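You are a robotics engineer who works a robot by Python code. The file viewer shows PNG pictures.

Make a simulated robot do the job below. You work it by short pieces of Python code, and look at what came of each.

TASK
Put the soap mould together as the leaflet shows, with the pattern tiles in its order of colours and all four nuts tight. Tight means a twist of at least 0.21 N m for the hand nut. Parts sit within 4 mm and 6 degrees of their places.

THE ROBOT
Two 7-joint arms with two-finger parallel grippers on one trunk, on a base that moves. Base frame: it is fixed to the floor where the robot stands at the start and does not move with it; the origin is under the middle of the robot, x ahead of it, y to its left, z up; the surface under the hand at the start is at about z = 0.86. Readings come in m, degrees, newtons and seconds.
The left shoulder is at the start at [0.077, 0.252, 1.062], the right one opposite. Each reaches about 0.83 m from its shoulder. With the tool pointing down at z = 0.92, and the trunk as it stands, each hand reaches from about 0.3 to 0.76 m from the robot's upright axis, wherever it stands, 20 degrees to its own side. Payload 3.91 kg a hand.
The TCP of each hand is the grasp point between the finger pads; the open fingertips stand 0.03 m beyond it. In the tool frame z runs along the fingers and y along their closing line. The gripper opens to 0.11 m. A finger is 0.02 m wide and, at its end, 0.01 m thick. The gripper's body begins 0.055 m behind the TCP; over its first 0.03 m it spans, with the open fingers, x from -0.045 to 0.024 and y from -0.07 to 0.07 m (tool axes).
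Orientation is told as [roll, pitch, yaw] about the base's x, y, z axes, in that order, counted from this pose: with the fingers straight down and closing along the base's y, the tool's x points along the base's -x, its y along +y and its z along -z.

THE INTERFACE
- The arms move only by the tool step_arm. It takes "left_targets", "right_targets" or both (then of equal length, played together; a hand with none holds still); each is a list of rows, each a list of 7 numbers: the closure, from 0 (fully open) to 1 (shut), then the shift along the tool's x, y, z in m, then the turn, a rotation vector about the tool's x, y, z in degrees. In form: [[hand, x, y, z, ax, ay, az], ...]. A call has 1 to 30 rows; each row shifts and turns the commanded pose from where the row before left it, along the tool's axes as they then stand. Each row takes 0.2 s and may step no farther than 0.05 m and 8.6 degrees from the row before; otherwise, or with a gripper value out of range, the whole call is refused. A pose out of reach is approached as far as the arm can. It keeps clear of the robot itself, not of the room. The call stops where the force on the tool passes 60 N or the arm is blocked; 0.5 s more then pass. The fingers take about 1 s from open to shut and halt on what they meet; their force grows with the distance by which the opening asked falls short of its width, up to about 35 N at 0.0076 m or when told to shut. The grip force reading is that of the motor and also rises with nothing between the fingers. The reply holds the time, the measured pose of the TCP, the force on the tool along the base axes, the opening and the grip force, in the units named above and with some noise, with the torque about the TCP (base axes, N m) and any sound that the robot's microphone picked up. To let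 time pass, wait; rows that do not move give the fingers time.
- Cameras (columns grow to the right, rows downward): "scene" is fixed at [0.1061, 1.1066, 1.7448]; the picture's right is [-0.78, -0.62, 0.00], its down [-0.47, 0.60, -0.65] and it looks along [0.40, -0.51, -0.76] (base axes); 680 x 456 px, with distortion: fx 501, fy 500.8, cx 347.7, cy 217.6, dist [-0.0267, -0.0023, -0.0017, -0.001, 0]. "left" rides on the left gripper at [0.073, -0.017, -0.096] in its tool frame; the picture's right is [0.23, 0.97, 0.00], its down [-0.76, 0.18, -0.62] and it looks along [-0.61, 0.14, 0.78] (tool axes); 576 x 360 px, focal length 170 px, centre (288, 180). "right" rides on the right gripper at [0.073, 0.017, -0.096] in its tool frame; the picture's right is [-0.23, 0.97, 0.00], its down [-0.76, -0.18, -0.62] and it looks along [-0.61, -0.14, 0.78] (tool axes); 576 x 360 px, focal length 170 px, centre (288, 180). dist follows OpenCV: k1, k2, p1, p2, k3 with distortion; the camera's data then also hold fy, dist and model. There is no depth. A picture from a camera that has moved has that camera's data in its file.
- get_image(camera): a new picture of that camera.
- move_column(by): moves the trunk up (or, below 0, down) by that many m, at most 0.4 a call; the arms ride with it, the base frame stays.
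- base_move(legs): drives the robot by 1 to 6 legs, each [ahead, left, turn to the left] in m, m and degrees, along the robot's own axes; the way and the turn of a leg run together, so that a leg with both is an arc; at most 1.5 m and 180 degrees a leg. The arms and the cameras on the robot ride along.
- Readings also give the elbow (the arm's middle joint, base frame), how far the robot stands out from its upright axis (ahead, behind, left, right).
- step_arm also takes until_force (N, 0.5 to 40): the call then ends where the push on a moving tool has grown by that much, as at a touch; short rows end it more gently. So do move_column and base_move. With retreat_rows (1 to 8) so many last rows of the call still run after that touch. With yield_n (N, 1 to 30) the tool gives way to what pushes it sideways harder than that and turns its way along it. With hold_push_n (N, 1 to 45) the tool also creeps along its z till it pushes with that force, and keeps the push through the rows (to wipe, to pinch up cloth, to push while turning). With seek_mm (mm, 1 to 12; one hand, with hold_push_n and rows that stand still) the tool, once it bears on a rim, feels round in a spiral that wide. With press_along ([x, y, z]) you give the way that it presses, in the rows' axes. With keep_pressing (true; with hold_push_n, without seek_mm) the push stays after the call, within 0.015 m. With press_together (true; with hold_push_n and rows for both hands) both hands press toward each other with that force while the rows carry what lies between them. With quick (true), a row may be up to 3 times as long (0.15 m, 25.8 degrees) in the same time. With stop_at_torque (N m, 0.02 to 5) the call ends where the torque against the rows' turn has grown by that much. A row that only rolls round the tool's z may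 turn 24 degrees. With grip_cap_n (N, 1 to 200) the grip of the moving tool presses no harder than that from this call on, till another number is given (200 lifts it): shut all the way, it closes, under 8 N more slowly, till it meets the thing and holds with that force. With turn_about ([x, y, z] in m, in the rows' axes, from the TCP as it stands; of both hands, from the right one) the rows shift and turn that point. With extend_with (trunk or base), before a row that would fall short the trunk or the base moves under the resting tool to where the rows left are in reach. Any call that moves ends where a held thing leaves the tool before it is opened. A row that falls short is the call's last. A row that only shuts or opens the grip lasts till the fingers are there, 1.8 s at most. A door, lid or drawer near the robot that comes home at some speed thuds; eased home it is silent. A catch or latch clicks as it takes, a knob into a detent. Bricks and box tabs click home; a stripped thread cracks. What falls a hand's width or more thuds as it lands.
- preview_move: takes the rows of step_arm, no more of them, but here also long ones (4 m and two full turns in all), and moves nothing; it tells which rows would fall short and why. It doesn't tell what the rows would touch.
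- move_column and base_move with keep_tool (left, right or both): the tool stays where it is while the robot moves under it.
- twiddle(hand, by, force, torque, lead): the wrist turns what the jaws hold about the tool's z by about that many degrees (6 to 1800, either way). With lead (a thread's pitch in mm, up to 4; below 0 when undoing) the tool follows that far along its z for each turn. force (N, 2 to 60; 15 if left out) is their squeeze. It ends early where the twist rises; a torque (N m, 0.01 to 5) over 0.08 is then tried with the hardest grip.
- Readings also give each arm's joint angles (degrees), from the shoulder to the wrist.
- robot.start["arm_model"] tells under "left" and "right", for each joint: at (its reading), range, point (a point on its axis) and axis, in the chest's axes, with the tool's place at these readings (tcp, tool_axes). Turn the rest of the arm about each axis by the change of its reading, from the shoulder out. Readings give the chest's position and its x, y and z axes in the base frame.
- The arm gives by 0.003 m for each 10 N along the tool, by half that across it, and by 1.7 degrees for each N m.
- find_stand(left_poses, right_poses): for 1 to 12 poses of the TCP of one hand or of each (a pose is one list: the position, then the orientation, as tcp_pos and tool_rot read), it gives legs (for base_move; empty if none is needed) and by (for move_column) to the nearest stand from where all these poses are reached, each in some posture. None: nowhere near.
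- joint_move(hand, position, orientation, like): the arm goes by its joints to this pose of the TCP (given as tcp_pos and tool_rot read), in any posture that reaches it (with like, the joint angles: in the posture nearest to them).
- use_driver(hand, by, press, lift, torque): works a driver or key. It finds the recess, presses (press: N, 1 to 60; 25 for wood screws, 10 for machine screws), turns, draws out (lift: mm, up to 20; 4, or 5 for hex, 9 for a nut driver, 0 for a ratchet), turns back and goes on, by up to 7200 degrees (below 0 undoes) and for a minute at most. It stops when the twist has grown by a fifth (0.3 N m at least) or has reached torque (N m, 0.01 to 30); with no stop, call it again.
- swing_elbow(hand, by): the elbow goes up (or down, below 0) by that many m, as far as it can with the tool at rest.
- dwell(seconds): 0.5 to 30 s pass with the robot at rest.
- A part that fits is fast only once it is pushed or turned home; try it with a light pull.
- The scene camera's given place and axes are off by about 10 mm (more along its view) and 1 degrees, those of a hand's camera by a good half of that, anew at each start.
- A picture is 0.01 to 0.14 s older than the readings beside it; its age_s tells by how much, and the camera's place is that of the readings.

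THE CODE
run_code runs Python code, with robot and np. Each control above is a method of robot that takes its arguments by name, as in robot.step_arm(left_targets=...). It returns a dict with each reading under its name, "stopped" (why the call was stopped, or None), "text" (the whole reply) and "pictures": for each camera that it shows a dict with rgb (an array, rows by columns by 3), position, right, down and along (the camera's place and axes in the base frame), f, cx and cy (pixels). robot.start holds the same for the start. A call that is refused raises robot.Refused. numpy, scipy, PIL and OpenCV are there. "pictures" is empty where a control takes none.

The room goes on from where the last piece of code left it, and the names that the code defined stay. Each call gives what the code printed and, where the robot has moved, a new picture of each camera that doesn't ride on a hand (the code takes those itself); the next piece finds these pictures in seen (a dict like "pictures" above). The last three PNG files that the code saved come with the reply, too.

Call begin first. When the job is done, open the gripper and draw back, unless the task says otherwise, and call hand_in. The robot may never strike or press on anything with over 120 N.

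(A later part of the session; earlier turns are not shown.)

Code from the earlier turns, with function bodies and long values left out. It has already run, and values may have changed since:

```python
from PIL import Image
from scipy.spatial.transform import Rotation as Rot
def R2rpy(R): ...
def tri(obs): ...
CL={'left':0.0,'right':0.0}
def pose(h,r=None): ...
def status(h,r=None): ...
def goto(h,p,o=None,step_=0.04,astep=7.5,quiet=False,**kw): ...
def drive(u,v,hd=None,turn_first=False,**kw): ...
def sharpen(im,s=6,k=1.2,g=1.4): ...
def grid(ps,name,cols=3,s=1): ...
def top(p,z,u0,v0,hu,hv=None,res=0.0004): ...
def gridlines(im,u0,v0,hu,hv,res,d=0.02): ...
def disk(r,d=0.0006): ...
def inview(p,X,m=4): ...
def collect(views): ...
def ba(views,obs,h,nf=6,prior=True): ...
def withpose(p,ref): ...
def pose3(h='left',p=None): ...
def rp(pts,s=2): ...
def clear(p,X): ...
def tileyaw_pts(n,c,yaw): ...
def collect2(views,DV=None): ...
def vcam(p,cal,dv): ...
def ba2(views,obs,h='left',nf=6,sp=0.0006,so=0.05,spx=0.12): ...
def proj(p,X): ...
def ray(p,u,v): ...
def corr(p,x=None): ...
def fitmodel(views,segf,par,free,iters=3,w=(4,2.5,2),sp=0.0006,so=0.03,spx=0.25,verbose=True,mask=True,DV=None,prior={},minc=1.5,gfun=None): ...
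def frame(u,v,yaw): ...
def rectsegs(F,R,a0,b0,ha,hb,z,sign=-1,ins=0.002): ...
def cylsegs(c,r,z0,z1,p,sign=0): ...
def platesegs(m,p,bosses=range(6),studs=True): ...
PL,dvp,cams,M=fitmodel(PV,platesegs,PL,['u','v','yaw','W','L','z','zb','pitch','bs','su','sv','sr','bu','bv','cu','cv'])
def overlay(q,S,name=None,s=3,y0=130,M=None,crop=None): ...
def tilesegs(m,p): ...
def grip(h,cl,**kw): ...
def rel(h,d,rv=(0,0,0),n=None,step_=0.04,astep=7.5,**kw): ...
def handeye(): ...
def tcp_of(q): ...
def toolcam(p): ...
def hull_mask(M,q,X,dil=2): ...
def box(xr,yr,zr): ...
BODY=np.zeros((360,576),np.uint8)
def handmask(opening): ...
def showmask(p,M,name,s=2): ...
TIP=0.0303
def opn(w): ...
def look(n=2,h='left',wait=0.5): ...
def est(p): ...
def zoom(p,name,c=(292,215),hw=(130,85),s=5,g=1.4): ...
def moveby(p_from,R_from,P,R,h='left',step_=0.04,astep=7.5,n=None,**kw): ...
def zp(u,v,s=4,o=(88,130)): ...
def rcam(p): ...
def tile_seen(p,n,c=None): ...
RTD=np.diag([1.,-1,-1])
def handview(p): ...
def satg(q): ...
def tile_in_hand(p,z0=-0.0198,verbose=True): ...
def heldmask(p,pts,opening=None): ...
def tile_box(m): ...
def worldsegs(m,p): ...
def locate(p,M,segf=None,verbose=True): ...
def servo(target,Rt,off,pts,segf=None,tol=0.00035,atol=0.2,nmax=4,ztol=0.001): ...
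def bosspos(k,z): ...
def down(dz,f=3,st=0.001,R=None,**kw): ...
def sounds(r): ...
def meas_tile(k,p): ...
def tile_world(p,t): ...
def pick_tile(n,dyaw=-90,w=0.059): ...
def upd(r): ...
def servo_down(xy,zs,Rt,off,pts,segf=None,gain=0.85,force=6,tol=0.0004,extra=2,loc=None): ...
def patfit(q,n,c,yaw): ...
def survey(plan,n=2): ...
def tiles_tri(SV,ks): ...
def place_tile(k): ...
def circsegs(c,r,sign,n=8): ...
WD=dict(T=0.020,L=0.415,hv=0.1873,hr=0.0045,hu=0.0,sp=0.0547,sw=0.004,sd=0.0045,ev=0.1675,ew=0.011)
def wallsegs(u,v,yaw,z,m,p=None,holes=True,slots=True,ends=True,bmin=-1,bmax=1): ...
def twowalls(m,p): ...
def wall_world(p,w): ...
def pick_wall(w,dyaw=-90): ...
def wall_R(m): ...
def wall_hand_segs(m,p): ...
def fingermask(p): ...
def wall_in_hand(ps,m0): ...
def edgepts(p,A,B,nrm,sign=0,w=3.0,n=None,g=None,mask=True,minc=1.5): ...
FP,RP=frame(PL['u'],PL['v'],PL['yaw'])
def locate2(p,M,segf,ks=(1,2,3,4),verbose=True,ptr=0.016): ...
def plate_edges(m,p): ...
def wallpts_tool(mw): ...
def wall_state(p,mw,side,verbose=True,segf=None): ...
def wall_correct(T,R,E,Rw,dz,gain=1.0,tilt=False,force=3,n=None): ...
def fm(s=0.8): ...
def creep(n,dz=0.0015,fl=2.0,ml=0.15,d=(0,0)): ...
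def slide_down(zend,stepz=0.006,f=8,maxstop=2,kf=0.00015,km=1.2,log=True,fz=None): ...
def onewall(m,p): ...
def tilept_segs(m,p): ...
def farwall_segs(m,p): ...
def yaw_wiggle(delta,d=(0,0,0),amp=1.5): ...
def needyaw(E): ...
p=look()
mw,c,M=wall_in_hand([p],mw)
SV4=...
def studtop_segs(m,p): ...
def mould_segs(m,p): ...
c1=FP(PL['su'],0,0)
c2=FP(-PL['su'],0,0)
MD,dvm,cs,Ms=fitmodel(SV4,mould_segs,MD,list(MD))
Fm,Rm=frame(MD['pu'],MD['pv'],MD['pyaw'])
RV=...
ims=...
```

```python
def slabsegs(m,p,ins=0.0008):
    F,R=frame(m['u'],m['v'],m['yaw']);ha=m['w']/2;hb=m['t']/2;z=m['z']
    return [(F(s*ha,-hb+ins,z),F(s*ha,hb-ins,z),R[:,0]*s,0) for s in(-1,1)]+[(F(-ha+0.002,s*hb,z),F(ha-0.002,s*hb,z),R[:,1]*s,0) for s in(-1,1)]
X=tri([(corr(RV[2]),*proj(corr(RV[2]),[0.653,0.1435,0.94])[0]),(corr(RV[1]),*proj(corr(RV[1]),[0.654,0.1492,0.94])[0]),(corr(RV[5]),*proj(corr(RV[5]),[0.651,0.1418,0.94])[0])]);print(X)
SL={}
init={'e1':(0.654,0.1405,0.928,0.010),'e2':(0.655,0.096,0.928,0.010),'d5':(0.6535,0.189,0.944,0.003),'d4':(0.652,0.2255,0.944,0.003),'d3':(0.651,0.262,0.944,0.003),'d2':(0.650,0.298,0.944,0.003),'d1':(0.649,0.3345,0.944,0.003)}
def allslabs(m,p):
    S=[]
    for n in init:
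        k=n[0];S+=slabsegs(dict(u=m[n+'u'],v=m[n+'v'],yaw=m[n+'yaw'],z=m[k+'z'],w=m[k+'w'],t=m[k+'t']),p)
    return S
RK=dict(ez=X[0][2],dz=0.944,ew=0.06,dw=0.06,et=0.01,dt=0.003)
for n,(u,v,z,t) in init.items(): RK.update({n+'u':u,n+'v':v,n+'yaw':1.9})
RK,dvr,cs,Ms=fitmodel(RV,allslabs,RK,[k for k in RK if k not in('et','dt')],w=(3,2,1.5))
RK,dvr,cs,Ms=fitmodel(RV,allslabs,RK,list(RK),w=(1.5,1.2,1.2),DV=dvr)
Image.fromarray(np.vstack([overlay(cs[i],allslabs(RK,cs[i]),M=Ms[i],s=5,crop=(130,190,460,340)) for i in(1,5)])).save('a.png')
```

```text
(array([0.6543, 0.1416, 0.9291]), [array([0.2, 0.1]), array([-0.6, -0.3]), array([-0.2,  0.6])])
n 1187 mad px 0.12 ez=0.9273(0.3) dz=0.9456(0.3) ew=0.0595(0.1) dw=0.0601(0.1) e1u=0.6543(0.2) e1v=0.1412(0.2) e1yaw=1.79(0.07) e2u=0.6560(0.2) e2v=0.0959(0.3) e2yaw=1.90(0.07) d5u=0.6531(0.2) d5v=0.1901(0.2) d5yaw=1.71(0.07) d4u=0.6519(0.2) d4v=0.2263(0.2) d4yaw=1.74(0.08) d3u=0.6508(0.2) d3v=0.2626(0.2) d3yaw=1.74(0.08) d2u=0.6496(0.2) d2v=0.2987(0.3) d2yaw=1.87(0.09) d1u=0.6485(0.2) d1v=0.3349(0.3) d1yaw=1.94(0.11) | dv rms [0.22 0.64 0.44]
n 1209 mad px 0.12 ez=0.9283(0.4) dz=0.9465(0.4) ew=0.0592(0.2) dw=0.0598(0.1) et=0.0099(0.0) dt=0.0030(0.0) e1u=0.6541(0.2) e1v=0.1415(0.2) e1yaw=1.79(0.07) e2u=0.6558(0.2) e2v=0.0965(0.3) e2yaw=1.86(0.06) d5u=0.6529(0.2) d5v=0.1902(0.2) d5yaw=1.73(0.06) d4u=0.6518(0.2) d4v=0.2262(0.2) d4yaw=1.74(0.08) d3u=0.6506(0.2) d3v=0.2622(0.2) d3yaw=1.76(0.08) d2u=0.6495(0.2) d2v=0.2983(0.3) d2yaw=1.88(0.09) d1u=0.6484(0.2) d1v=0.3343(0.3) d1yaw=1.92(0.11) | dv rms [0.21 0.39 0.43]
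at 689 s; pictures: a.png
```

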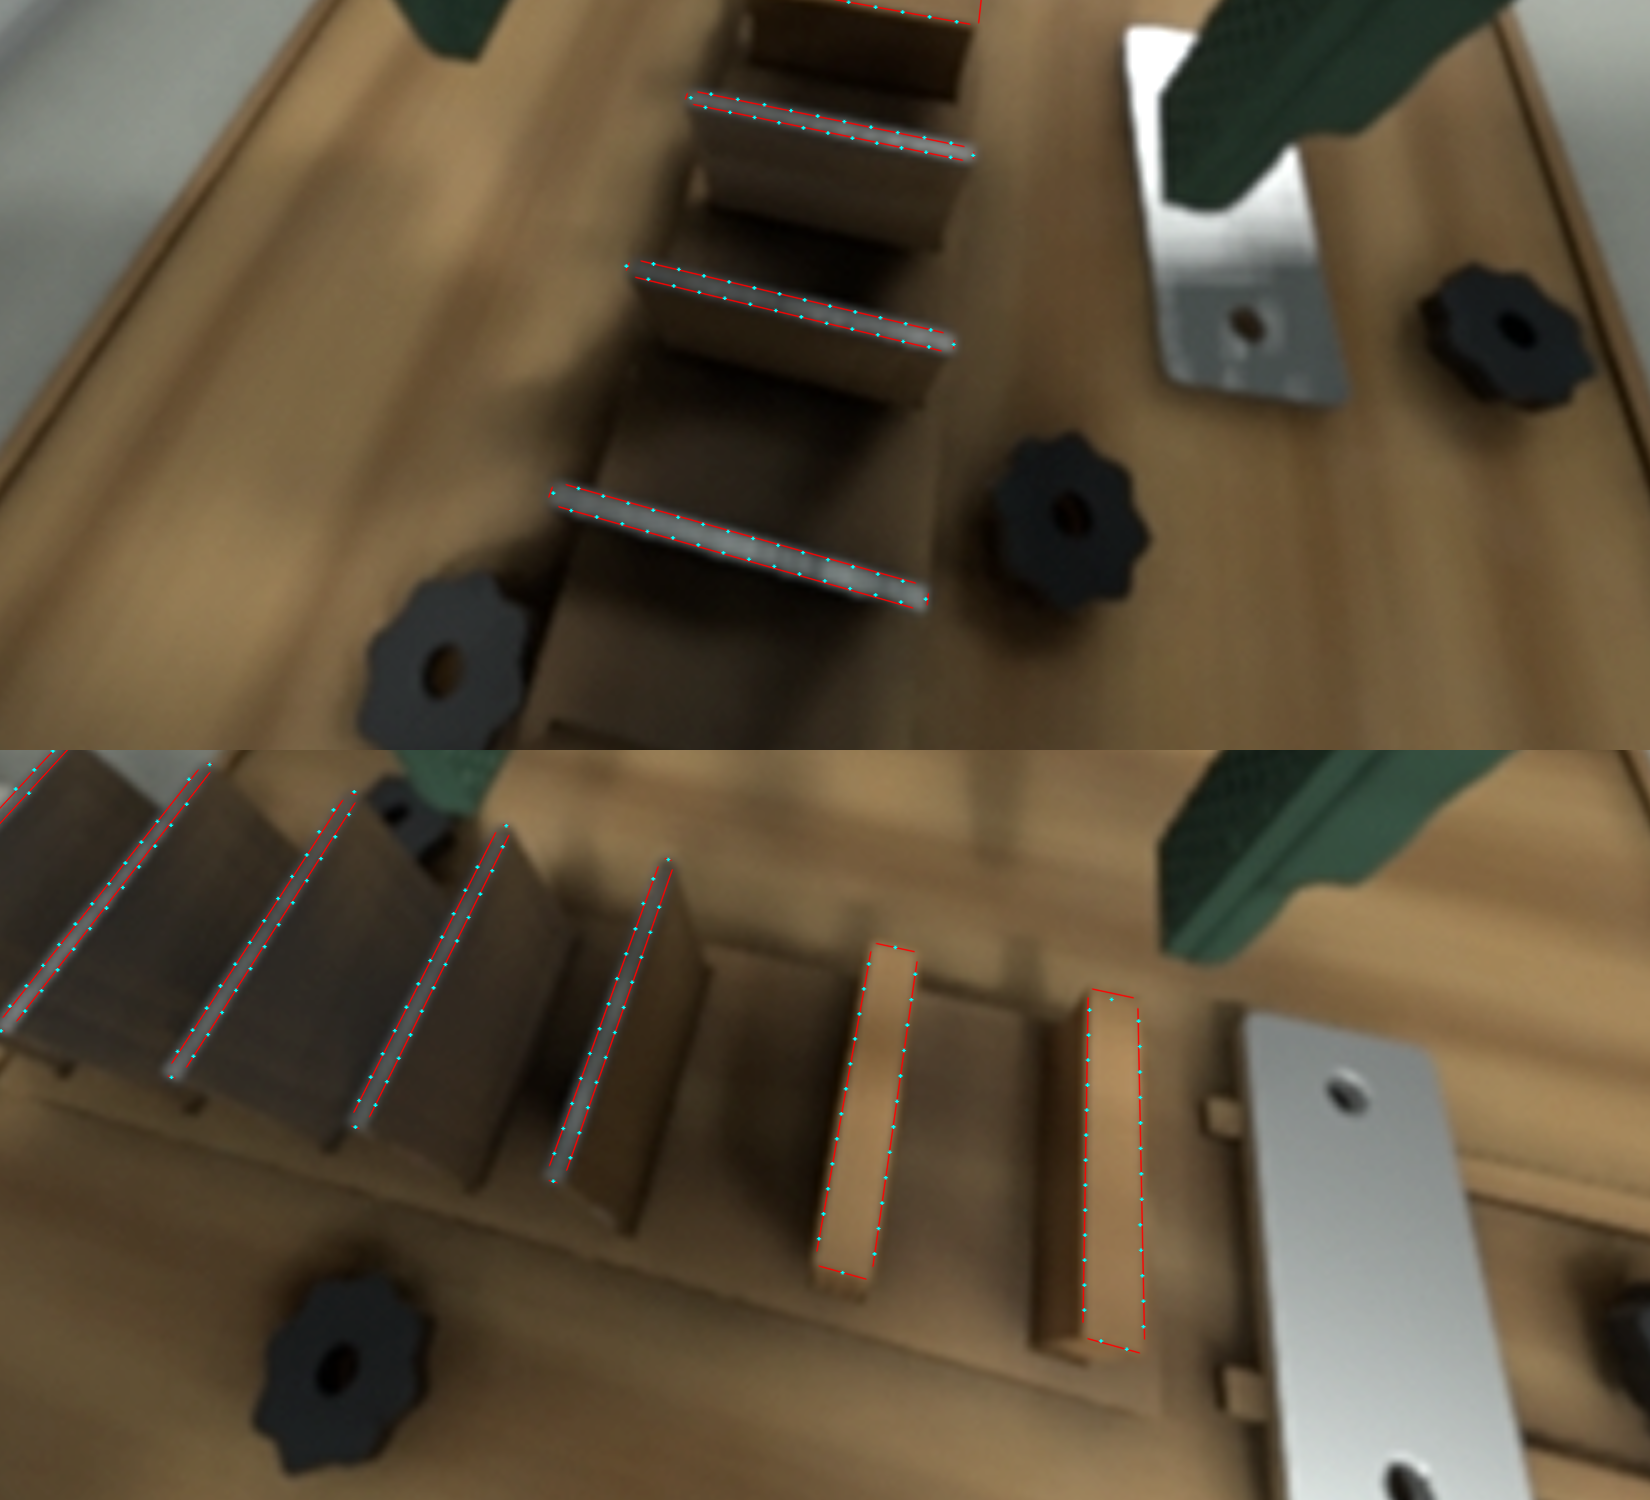

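```python
def slab(n): k=n[0];return dict(u=RK[n+'u'],v=RK[n+'v'],yaw=RK[n+'yaw'],z={'e':0.928,'d':0.946}[k],w=0.0598,t={'e':0.010,'d':0.003}[k])
INRACK=list(init)
def rack_segs(m,p):
    S=[]
    for n in INRACK: S+=slabsegs(slab(n),p)
    return S
def rack_loc(p,n):
    M=handmask(p['open']);T,R,q,Ms=locate2(p,M,rack_segs,ks=());return T,R,q,Ms,M
def pick_slab(n,depth=0.025):
    s=slab(n);o=[0,0,s['yaw']];CL['left']=opn(s['t']+0.014);zg=s['z']-depth+TIP
    goto('left',[s['u'],s['v'],1.03],o,quiet=True)
    goto('left',[s['u'],s['v'],s['z']+TIP+0.02],o,step_=0.025,quiet=True)
    p=look();T,R,q,Ms,M=rack_loc(p,n);print(T-[s['u'],s['v'],0])
    q=dict(q);q.pop('hand',None)
    m,_,_,Mm=fitmodel([q],slabsegs,s,['u','v'],w=(3,2,1.5),sp=1e-7,so=1e-5,mask=M,prior={'u':0.001,'v':0.002})
    overlay(q,rack_segs(0,q),'a.png',M=Ms)
    assert len(Mm[0])>6 and abs(m['v']-s['v'])<0.0015 and abs(m['u']-s['u'])<0.002
    for z in (zg+0.012,zg+0.004,zg):
        r=moveby(T,R,[s['u'],s['v'],z],o if z>zg+0.01 else R,step_=0.005,until_force=4)
        if r['stopped']: status('left');raise Exception('touch')
        p=look();T,R,q,Ms,M=rack_loc(p,n);print(np.round((T-[s['u'],s['v'],zg])*1e3,1),np.round(R2rpy(R),2))
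    r=grip('left',1.0);F,Mm=fm();status('left')
    assert abs(r['left_opening']-s['t'])<0.003
    p=look();T,R=est(p);INRACK.remove(n)
    Rs=Rot.from_euler('z',s['yaw'],degrees=True).as_matrix()
    return s,T,R,p
goto('left',[0.655,0.15,1.03],[0,0,2],quiet=True)
s,Tg,Rg,pg=pick_slab('e1');print(Tg,R2rpy(Rg))
```

```text
loc e 137 p [] shift [-0.2  0.  -0.8] [ 0.06  0.03 -0.06] [-0.001   0.0013  0.9779]
n 20 mad px 0.04 u=0.6542(0.1) v=0.1414(0.1) | dv rms [0. 0. 0.]
  loc e 170 p [] shift [-0.4  0.8 -0.5] [-0.06  0.04 -0.1 ] [ 1.2 -0.8 12.4] [-0.13 -0.1   1.71]
  loc e 167 p [] shift [-0.1 -0.1 -1.3] [ 0.05  0.03 -0.12] [ 0.1 -0.4  3.7] [-0.15 -0.08  1.72]
  loc e 170 p [] shift [ 1.   0.3 -0.8] [ 0.03  0.04 -0.11] [ 0.1 -0.5 -0.3] [-0.17 -0.13  1.71]
left p [0.6539 0.1402 0.9338] rpy [0.3 0.1 2. ] F [1.  0.2 1. ] M [-0.02 -0.04  0.02] open 0.0091 gf 35.2 | stop: None t 700.4
[0.6539 0.1406 0.9335] [0.339  0.1065 1.9357]
at 701 s; pictures: scene, a.png
```

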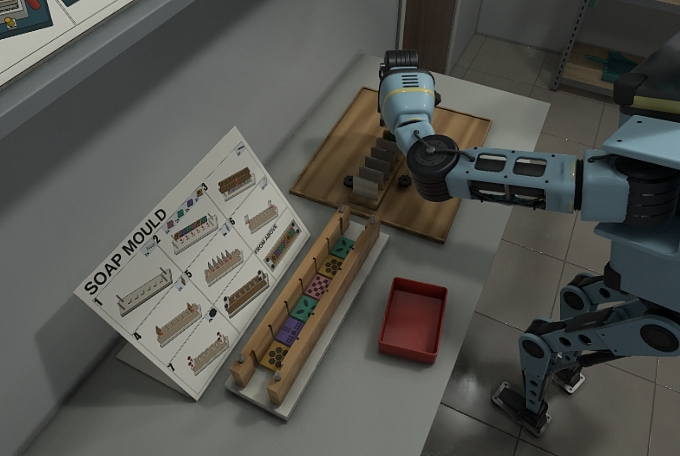

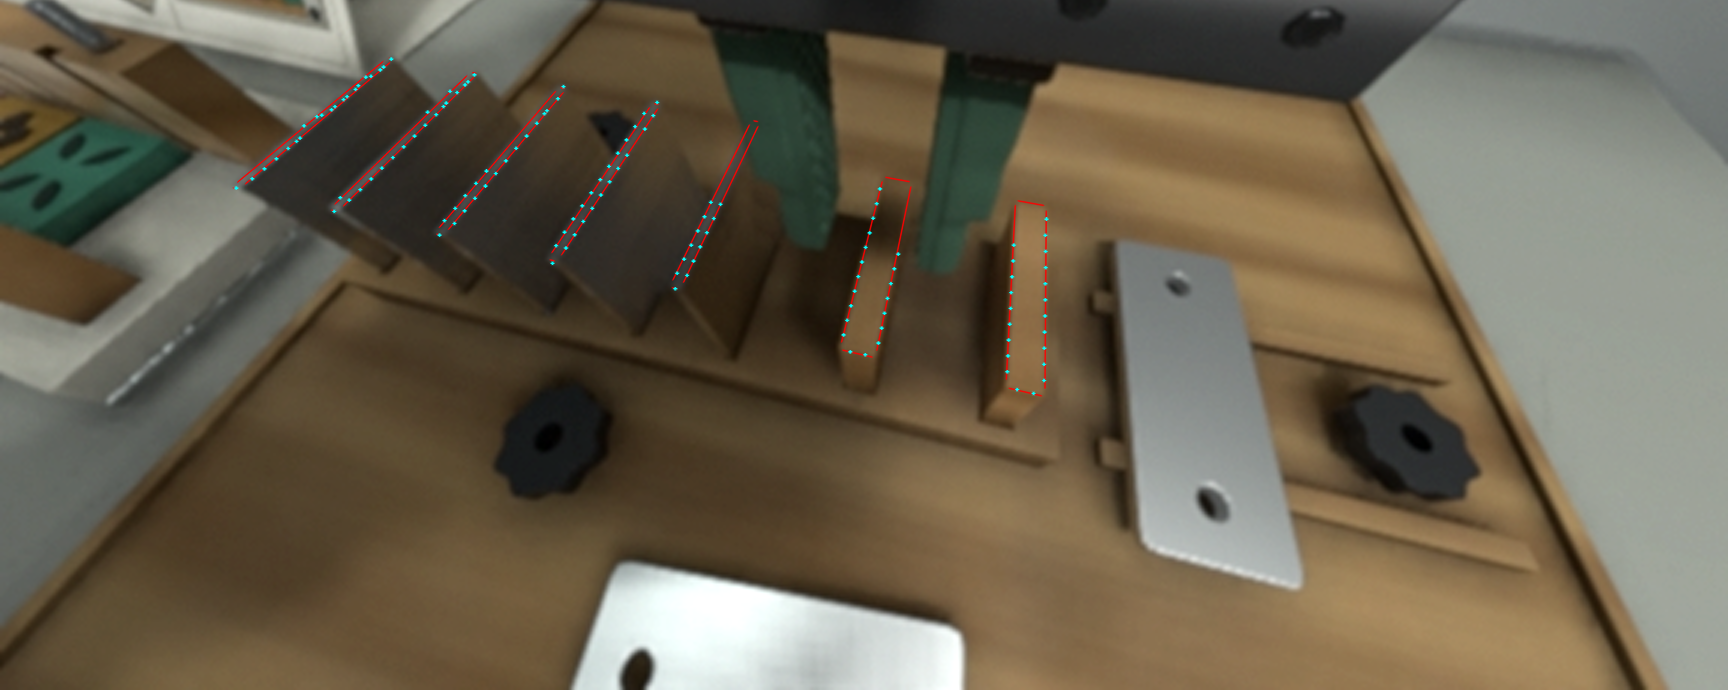

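```python
def lift_out(h1=0.028):
    r=rel('left',[0,0,h1],step_=0.003,until_force=8)
    if r['stopped']: status('left');raise Exception('caught')
    rel('left',[0,0,1.05-pose('left')[0][2]],step_=0.025);status('left')
lift_out()
goto('left',[0.62,0.385,1.05],[0,0,0],quiet=True)
p=look(3);zoom(p,'a.png',c=(290,235),hw=(60,85),s=8)
```

```text
left p [0.6541 0.1425 1.0516] rpy [0.3 0.1 2. ] F [-0.5  0.1 -1.1] M [ 0.01 -0.02 -0.01] open 0.0091 gf 35.2 | stop: None t 704.6
at 707 s; pictures: scene, a.png
```

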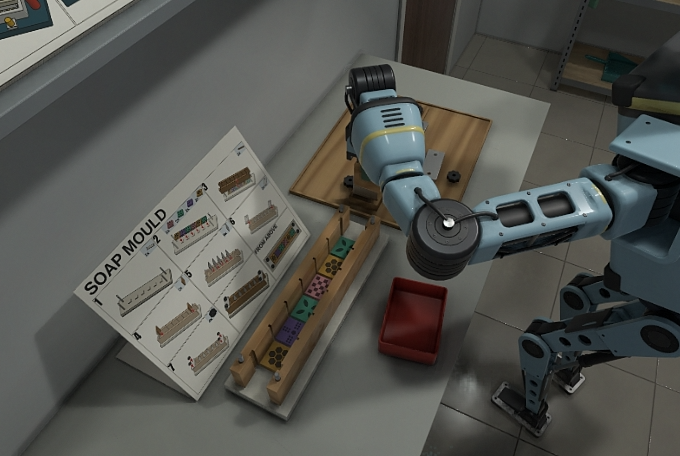

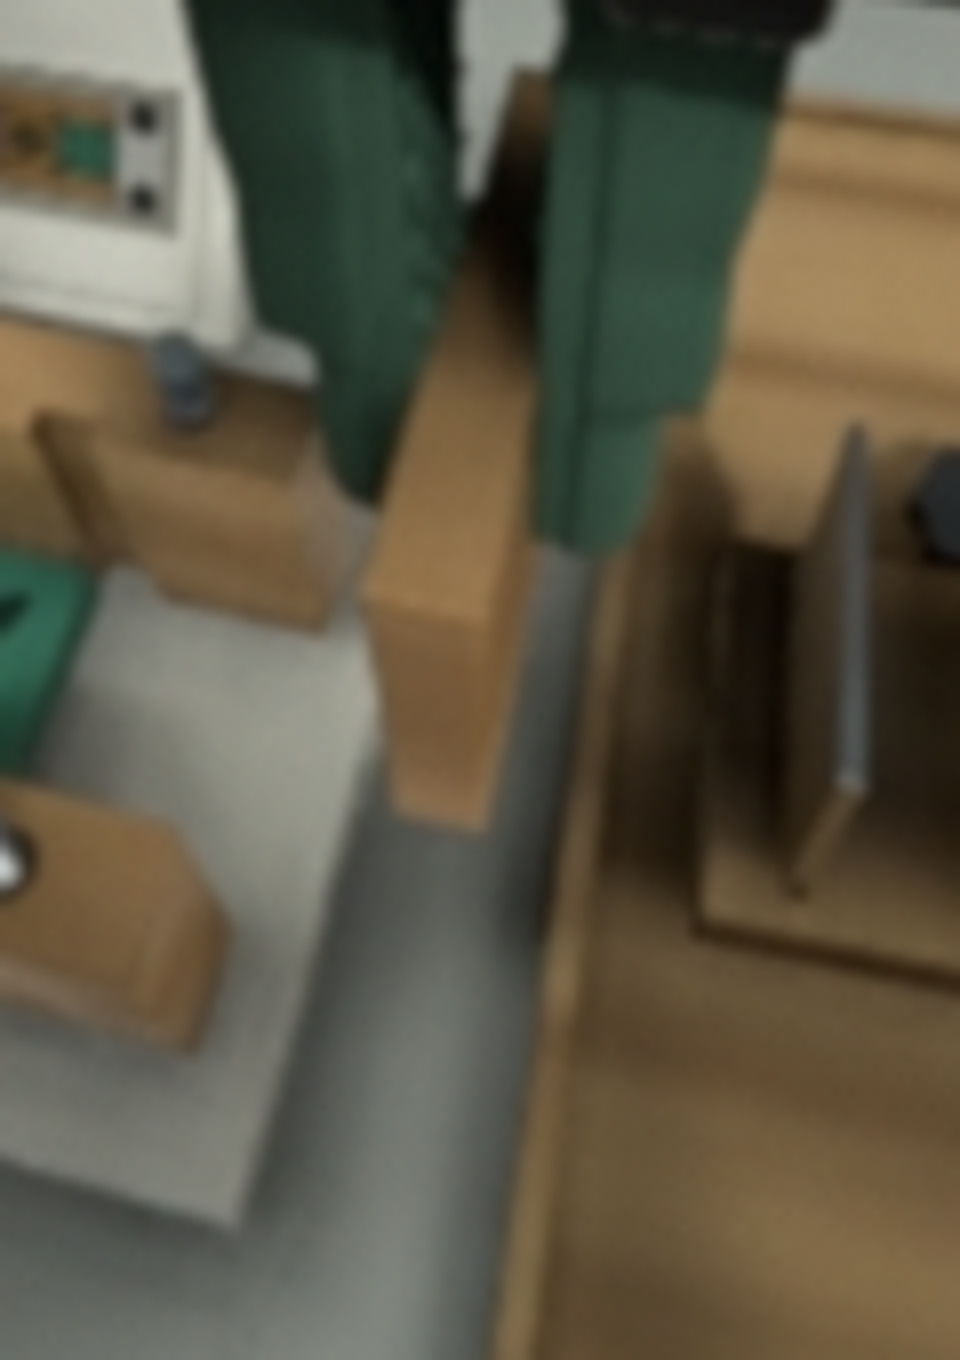

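```python
def slab_hand_segs(m,p):
    Rw=wall_R(m);t=np.array([m['u'],m['v'],m['z']]);a=m['w']/2;b=m['t']/2;h=m['h'];ins=min(0.0015,b*0.5)
    P=lambda x,y,z: Rw@np.array([x,y,z])+t
    X,Y,Z=Rw.T
    S=[(P(0.012,-b,0),P(a-0.002,-b,0),-Y,0),(P(0.012,b,0),P(a-0.002,b,0),Y,0),(P(a,-b+ins,0),P(a,b-ins,0),X,0),
       (P(a,-b,-0.004),P(a,-b,-h+0.004),-Y,0),(P(a,b,-0.004),P(a,b,-h+0.004),Y,0),(P(a,-b+ins,-h),P(a,b-ins,-h),X,0),(P(0.0,b,-h),P(a-0.004,b,-h),Y,0),(P(-a+0.002,-b,0),P(-0.014,-b,0),-Y,0)]
    return S
def slab_in_hand(ps,m0,free=('u','v','z','yaw','rx_yaw','ry_yaw'),name='a.png'):
    qs=[handview(p) for p in ps]
    m,_,c,M=fitmodel(qs,slab_hand_segs,m0,list(free),w=(2.5,1.5,1.2),sp=1e-7,so=1e-5,mask=BODY,prior={'z':0.0004,'u':0.0005,'v':0.0002,'yaw':0.2,'rx_yaw':0.25,'ry_yaw':0.1,'h':0.01},minc=1.0)
    if name: overlay(c[0],slab_hand_segs(m,c[0]),name,s=8,M=M[0],crop=(240,150,340,290))
    return m
def slab_prior(s,Tg,Rg,h):
    Rh=Rg@RTD;t=Rh.T@(np.array([s['u'],s['v'],s['z']])-Tg)
    Rs=Rh.T@Rot.from_euler('z',s['yaw']+180,degrees=True).as_matrix();e=Rot.from_matrix(Rs).as_euler('xyz',degrees=True)
    return dict(u=t[0],v=0.,z=t[2],yaw=0.,rx_yaw=0.,ry_yaw=e[1],w=s['w'],t=s['t'],h=h)
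m0=slab_prior(s,Tg,Rg,0.060);print(m0)
ms=slab_in_hand([p],m0)
F1,R1=frame(MD['u1'],MD['v1'],MD['yaw1']);F2,R2_=frame(MD['u2'],MD['v2'],MD['yaw2']);ZM=0.9478
def slotpose(b):
    A=F1(-WD['T']/2+WD['sd'],b,0);B=F2(-WD['T']/2+WD['sd'],-b,0);d=A-B
    return (A+B)/2,np.degrees(np.arctan2(d[1],d[0])),np.linalg.norm(d)
print(slotpose(-WD['ev']),slotpose(0),slotpose(WD['ev']))
```

```text
{'u': np.float64(-0.0002939250823633904), 'v': 0.0, 'z': np.float64(-0.005504205498199695), 'yaw': 0.0, 'rx_yaw': 0.0, 'ry_yaw': np.float64(0.10734953633656119), 'w': 0.0598, 't': 0.01, 'h': 0.06}
n 24 mad px 0.14 u=-0.0002(0.2) v=0.0003(0.1) z=-0.0056(0.3) yaw=0.22(0.14) rx_yaw=0.03(0.11) ry_yaw=0.15(0.10) | dv rms [0. 0. 0.]
(array([0.6191, 0.463 , 0.    ]), np.float64(-0.20939954021936324), np.float64(0.06231044083959801)) (array([0.6216, 0.6302, 0.    ]), np.float64(-0.21117248390841398), np.float64(0.06248377858172628)) (array([0.624 , 0.7973, 0.    ]), np.float64(-0.21293561807776257), np.float64(0.06265711638335254))
at 707 s; pictures: a.png
```

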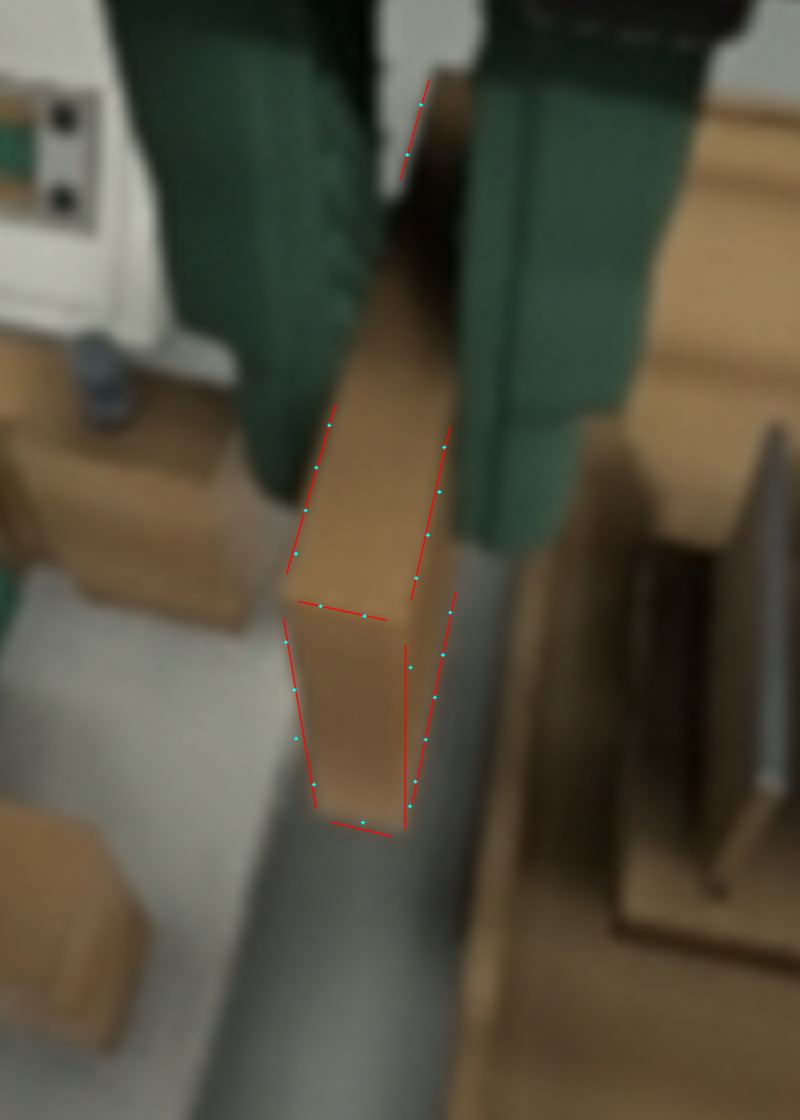

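```python
INSLOT={}
def walls_segs(m,p):
    return wallsegs(MD['u1'],MD['v1'],MD['yaw1'],ZM,WD,holes=False)+wallsegs(MD['u2'],MD['v2'],MD['yaw2'],ZM,WD,holes=False)
def slab_pts(ms):
    X=box([-ms['w']/2,ms['w']/2],[-ms['t']/2,ms['t']/2],[0,-ms['h']])@wall_R(ms).T+[ms['u'],ms['v'],ms['z']];return X@RTD
def occl_mask(p,M):
    q=corr(p)
    for b,(t,zt) in INSLOT.items():
        c,y,_=slotpose(b);X=c+box([-0.031,0.031],[-t/2,t/2],[0.94,zt])
        if zt>0.95 and inview(q,X,-200): hull_mask(M,q,X,2)
    return M
def slab_state(p,ms,b,verbose=True):
    M=occl_mask(p,heldmask(p,slab_pts(ms)));T,R,q,Ms=locate2(p,M,walls_segs,ks=(),verbose=verbose)
    Rw=R@RTD@wall_R(ms);t=T+R@RTD@np.array([ms['u'],ms['v'],ms['z']])
    c,y,_=slotpose(b);Fs,Rs=frame(c[0],c[1],y)
    H=np.array([t+Rw@np.array([s*ms['w']/2,0,-ms['h']]) for s in(1,-1)])
    E=np.array([Rs.T@(Fs(s*ms['w']/2,0,0)-H[i]) for i,s in enumerate((-1,1))]);E[:,2]=H[:,2]
    if verbose: print('\n   need mm u %.2f | v near %.2f far %.2f | z bottom %.4f'%(E[:,0].mean()*1e3,E[0,1]*1e3,E[1,1]*1e3,E[:,2].min()),'tilt',np.round(np.degrees((Rs.T@Rw[:,2])[:2]),2))
    return T,R,q,Ms,E,Rw
def slab_correct(ms,T,R,E,Rw,dz,gain=1.0,rot=False,force=3,bias=(0,0)):
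    d=RP@np.r_[(E[:,:2].mean(0)+bias)*gain,dz];rv=np.zeros(3)
    if rot:
        rv[2]=(E[1,1]-E[0,1])/ms['w'];rv[:2]=np.cross(Rw[:,2],[0,0,1])[:2]
        rv=np.where(np.abs(rv)>np.radians(0.3),rv,0)
    Rd=Rot.from_rotvec(rv).as_matrix();piv=np.array([0,0,ms['z']-ms['h']])
    r=moveby(T,R,T+d+piv-Rd@piv,Rd@R,step_=0.004,until_force=force)
    if r['stopped']: status('left')
    return r
def slab_approach(ms,b):
    c,y,_=slotpose(b);hz=ms['h']-ms['z']
    goto('left',[c[0],c[1],max(1.05,0.985+hz)],[0,0,y],quiet=True)
    goto('left',[c[0],c[1],ZM+0.022+hz],[0,0,y],step_=0.01,quiet=True)
    p=look();T,R,q,Ms,E,Rw=slab_state(p,ms,b)
    for i,zt in enumerate([0.012,0.006,0.003]):
        r=slab_correct(ms,T,R,E,Rw,ZM+zt-E[:,2].min(),1.0 if i==0 else 0.6,rot=(i==0))
        p=look();T,R,q,Ms,E,Rw=slab_state(p,ms,b)
        if r['stopped']: break
    return p,T,R,q,Ms,E,Rw
b=-WD['ev']
p,T,R,q,Ms,E,Rw=slab_approach(ms,b)
overlay(q,walls_segs(0,q),'a.png',M=Ms)
```

```text
loc e 195 p [] shift [ 0.4  0.4 -0.4] [ 0.09 -0.03 -0.01] 
   need mm u 0.38 | v near -0.44 far -0.65 | z bottom 0.9687 tilt [-0.11 -0.22]
  loc e 195 p [] shift [-0.7  1.4 -0.6] [ 0.07 -0.02 -0.02] 
   need mm u -0.22 | v near 0.51 far 0.30 | z bottom 0.9595 tilt [-0.09 -0.19]
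  loc e 196 p [] shift [ 0.6  1.4 -2.6] [0.25 0.01 0.02] 
   need mm u -0.40 | v near -0.16 far -0.43 | z bottom 0.9529 tilt [-0.07 -0.41]
  loc e 200 p [] shift [ 0.2  1.1 -3. ] [0.23 0.01 0.05] 
   need mm u -0.48 | v near -0.21 far -0.48 | z bottom 0.9508 tilt [-0.06 -0.39]
at 713 s; pictures: scene, a.png
```

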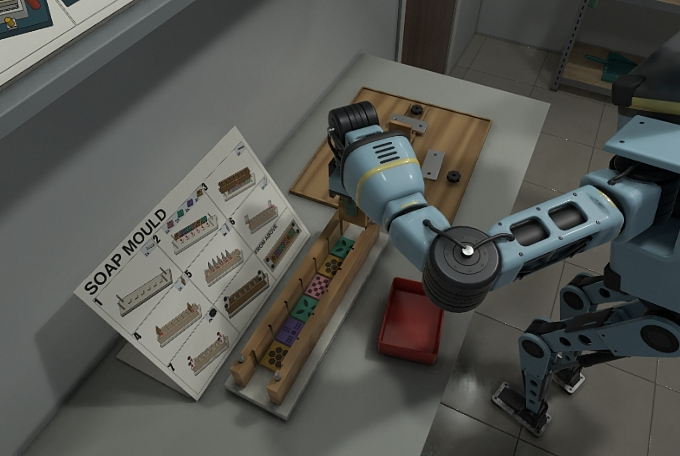

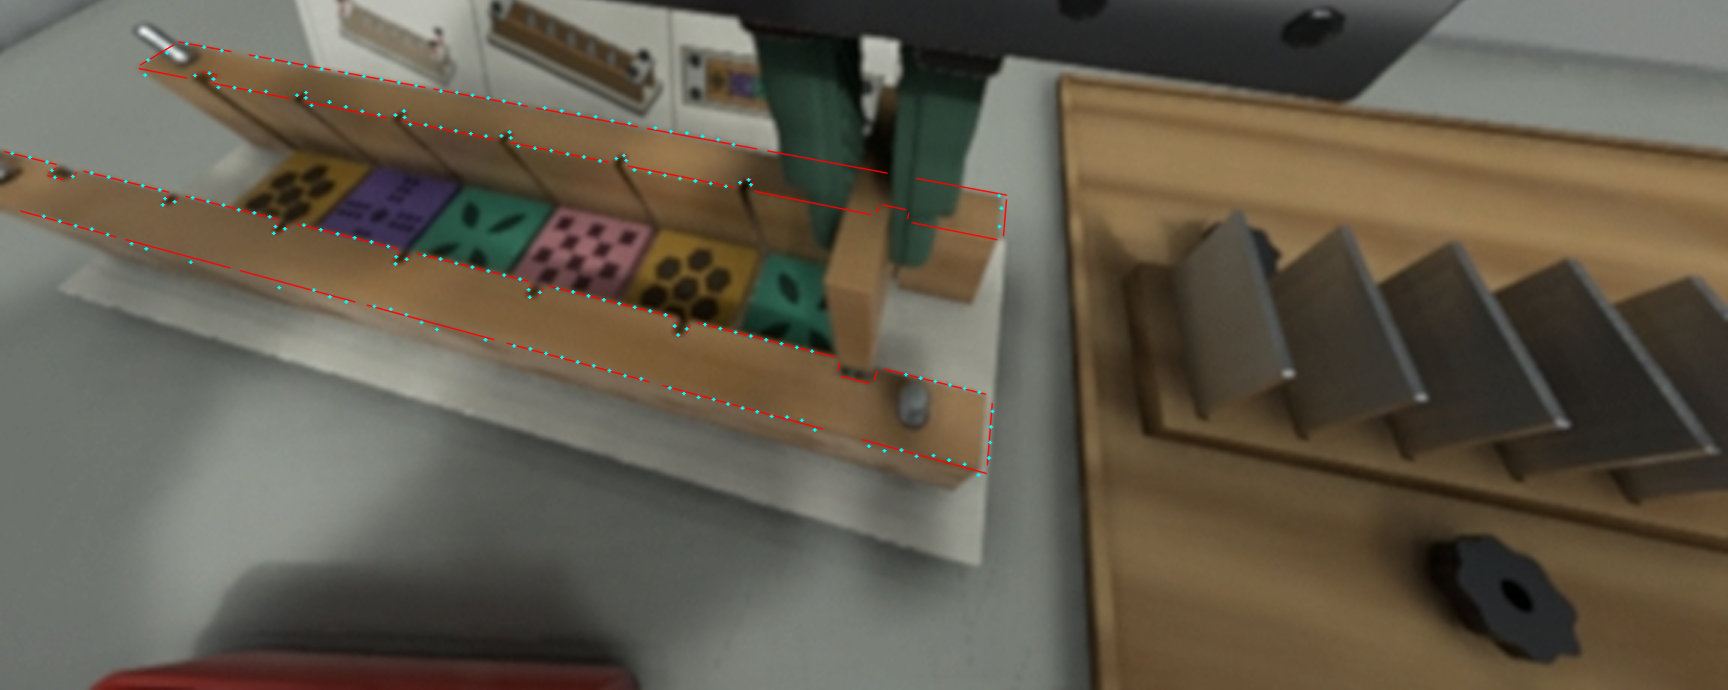

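```python
def walls_segs(m,p):
    S1_=wallsegs(MD['u1'],MD['v1'],MD['yaw1'],ZM,WD,holes=False,ends=False);S2_=wallsegs(MD['u2'],MD['v2'],MD['yaw2'],ZM,WD,holes=False,ends=False)
    out=[]
    for s in S1_+S2_:
        if s is None: continue
        mid=(s[0]+s[1])/2;d=p['position']-mid
        if np.linalg.norm(d[:2])>0.20: continue
        lat=d@s[2]
        if np.linalg.norm(s[1]-s[0])>0.01 and 0<lat<0.2*d[2]: continue   # side face seen at a grazing angle
        out.append(s)
    return out
T,R,q,Ms,E,Rw=slab_state(p,ms,b)
overlay(q,walls_segs(0,q),'a.png',M=Ms,s=7,crop=(140,160,345,295))
print(est(p)[0],T)
```

```text
loc e 70 p [] shift [-0.1  1.1 -1.7] [-0.01  0.04  0.02] 
   need mm u -0.11 | v near 0.49 far 0.25 | z bottom 0.9521 tilt [-0.03 -0.16]
[0.6192 0.4616 1.0194] [0.619  0.4627 1.0177]
at 713 s; pictures: a.png
```

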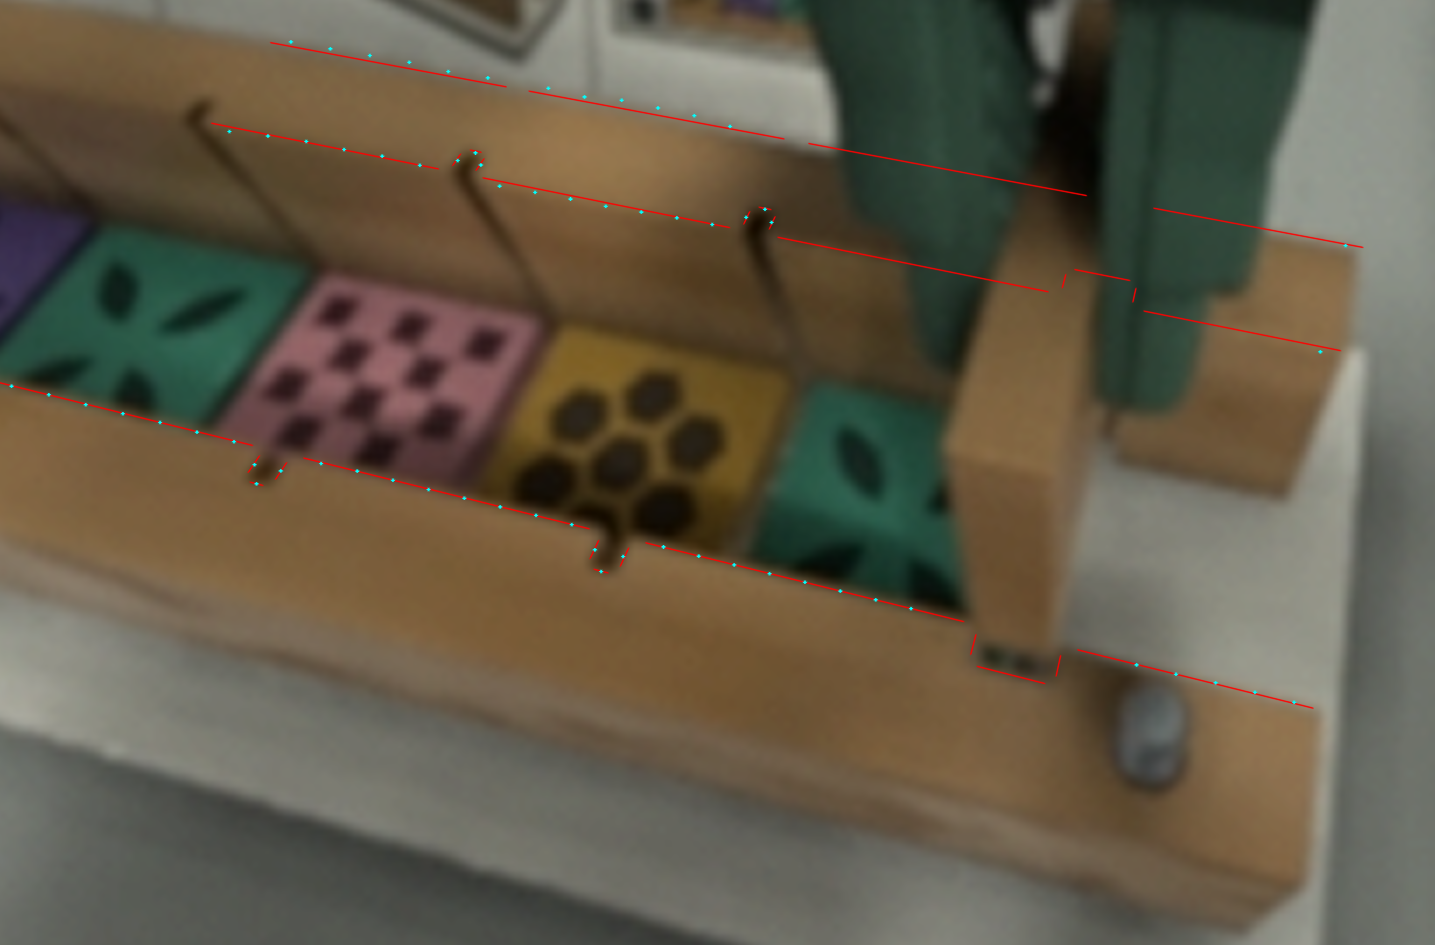

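```python
def walls_segs(m,p):
    S1_=wallsegs(MD['u1'],MD['v1'],MD['yaw1'],ZM,WD,holes=False,ends=True);S2_=wallsegs(MD['u2'],MD['v2'],MD['yaw2'],ZM,WD,holes=False,ends=True)
    out=[]
    for s in S1_+S2_:
        if s is None: continue
        mid=(s[0]+s[1])/2;d=p['position']-mid
        if np.linalg.norm(d[:2])>0.20: continue
        lat=d@s[2];L=np.linalg.norm(s[1]-s[0])
        if L>0.01 and 0<lat<0.2*d[2]: continue
        if L>0.01 and mid[0]>MD['u1']+0.005 and p['position'][0]<0.62: continue
        out.append(s)
    return out
T,R,q,Ms,E,Rw=slab_state(p,ms,b)
F0,M0=fm(1.5)
r=down(0.010,3,0.001);status('left')
p=look();T,R,q,Ms,E,Rw=slab_state(p,ms,b);zoom(p,'a.png',c=(290,235),hw=(70,70),s=7)
```

```text
loc e 63 p [] shift [-0.3  1.4 -1.8] [ 0.01 -0.01 -0.03] 
   need mm u -0.16 | v near 0.19 far 0.00 | z bottom 0.9520 tilt [-0.08 -0.18]
left p [0.6178 0.4614 1.0103] rpy [ 0.2  0.1 -0.2] F [-0.1 -0.1 -1.1] M [-0.01 -0.02 -0.02] open 0.0091 gf 35.0 | stop: None t 717.0
  loc e 64 p [] shift [ 1.   1.3 -1.4] [ 0.02 -0.03 -0.07] 
   need mm u -0.37 | v near -0.01 far -0.21 | z bottom 0.9429 tilt [-0.06 -0.19]
at 718 s; pictures: scene, a.png
```

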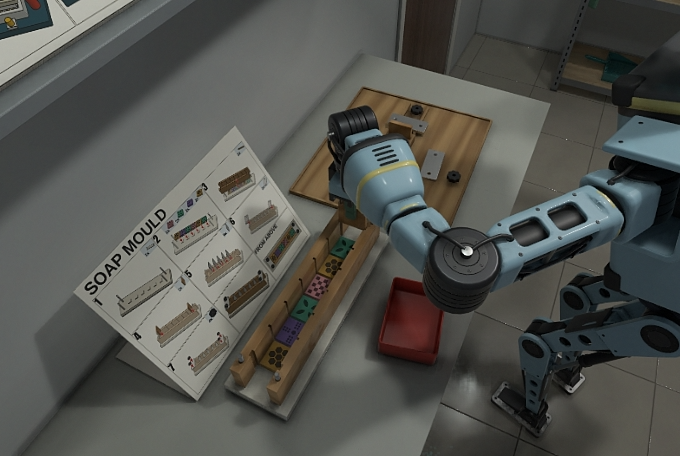

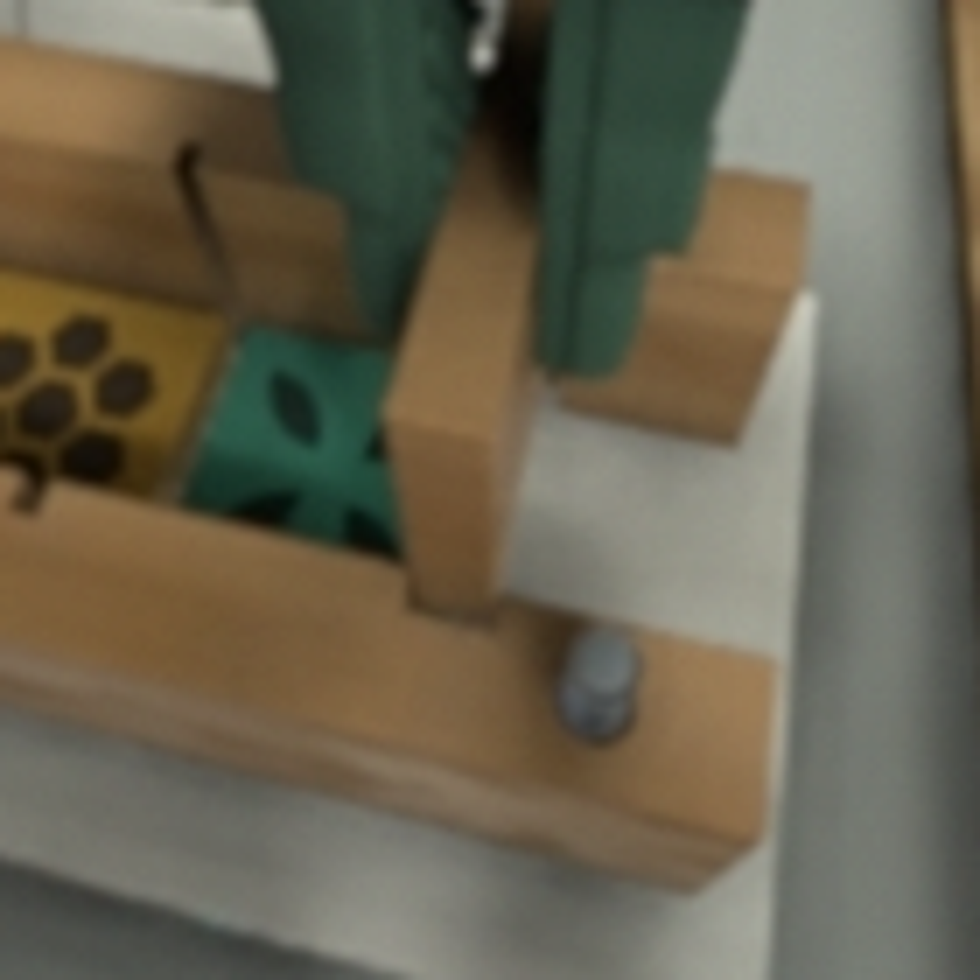

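```python
F0=np.array([0,0,-0.3]);M0=np.zeros(3)
z=slide_down(0.947,0.010,f=6,km=0.0,fz=9,kf=0.00015)
p=look();T,R,q,Ms,E,Rw=slab_state(p,ms,b);zoom(p,'a.png',c=(290,235),hw=(90,80),s=6)
```

```text
z 1.0105 dF [-0.8 -0.3  0. ] dM [0.   0.   0.03] [ 0.2  0.1 -0.2] 
z 0.9989 dF [-0.1  1.9  0.1] dM [ 0.09  0.03 -0.05] [ 0.3  0.2 -0.2] 
z 0.9887 dF [ 1.  -0.   0.4] dM [0.02 0.01 0.01] [ 0.2  0.2 -0.2] 
z 0.9780 dF [-1.3  0.3  0.9] dM [-0.02  0.   -0.01] [ 0.2  0.2 -0.2] 
z 0.9680 dF [0.2 2.6 1.4] dM [ 0.04 -0.03 -0.02] [ 0.2  0.1 -0.2] 
z 0.9580 dF [ 0.6 -0.2  0.6] dM [ 0.04 -0.02  0.02] [ 0.2  0.2 -0.2] 
z 0.9542 dF [-0.7 -0.8  0.6] dM [-0.04  0.04 -0.01] [ 0.   0.1 -0.1] 
z 0.9542 dF [ 0.3 -0.3  0.6] dM [-0.02  0.02  0.  ] [ 0.   0.1 -0.1] STOP
z 0.9542 dF [0.5 0.3 0.7] dM [-0.02  0.    0.01] [ 0.   0.1 -0.1] STOP
  loc e 119 p [] shift [-0.5  1.2 -0.2] [ 0.    0.02 -0.1 ] 
   need mm u 0.21 | v near 0.46 far 0.30 | z bottom 0.8871 tilt [-0.1  -0.04]
at 736 s; pictures: scene, a.png
```

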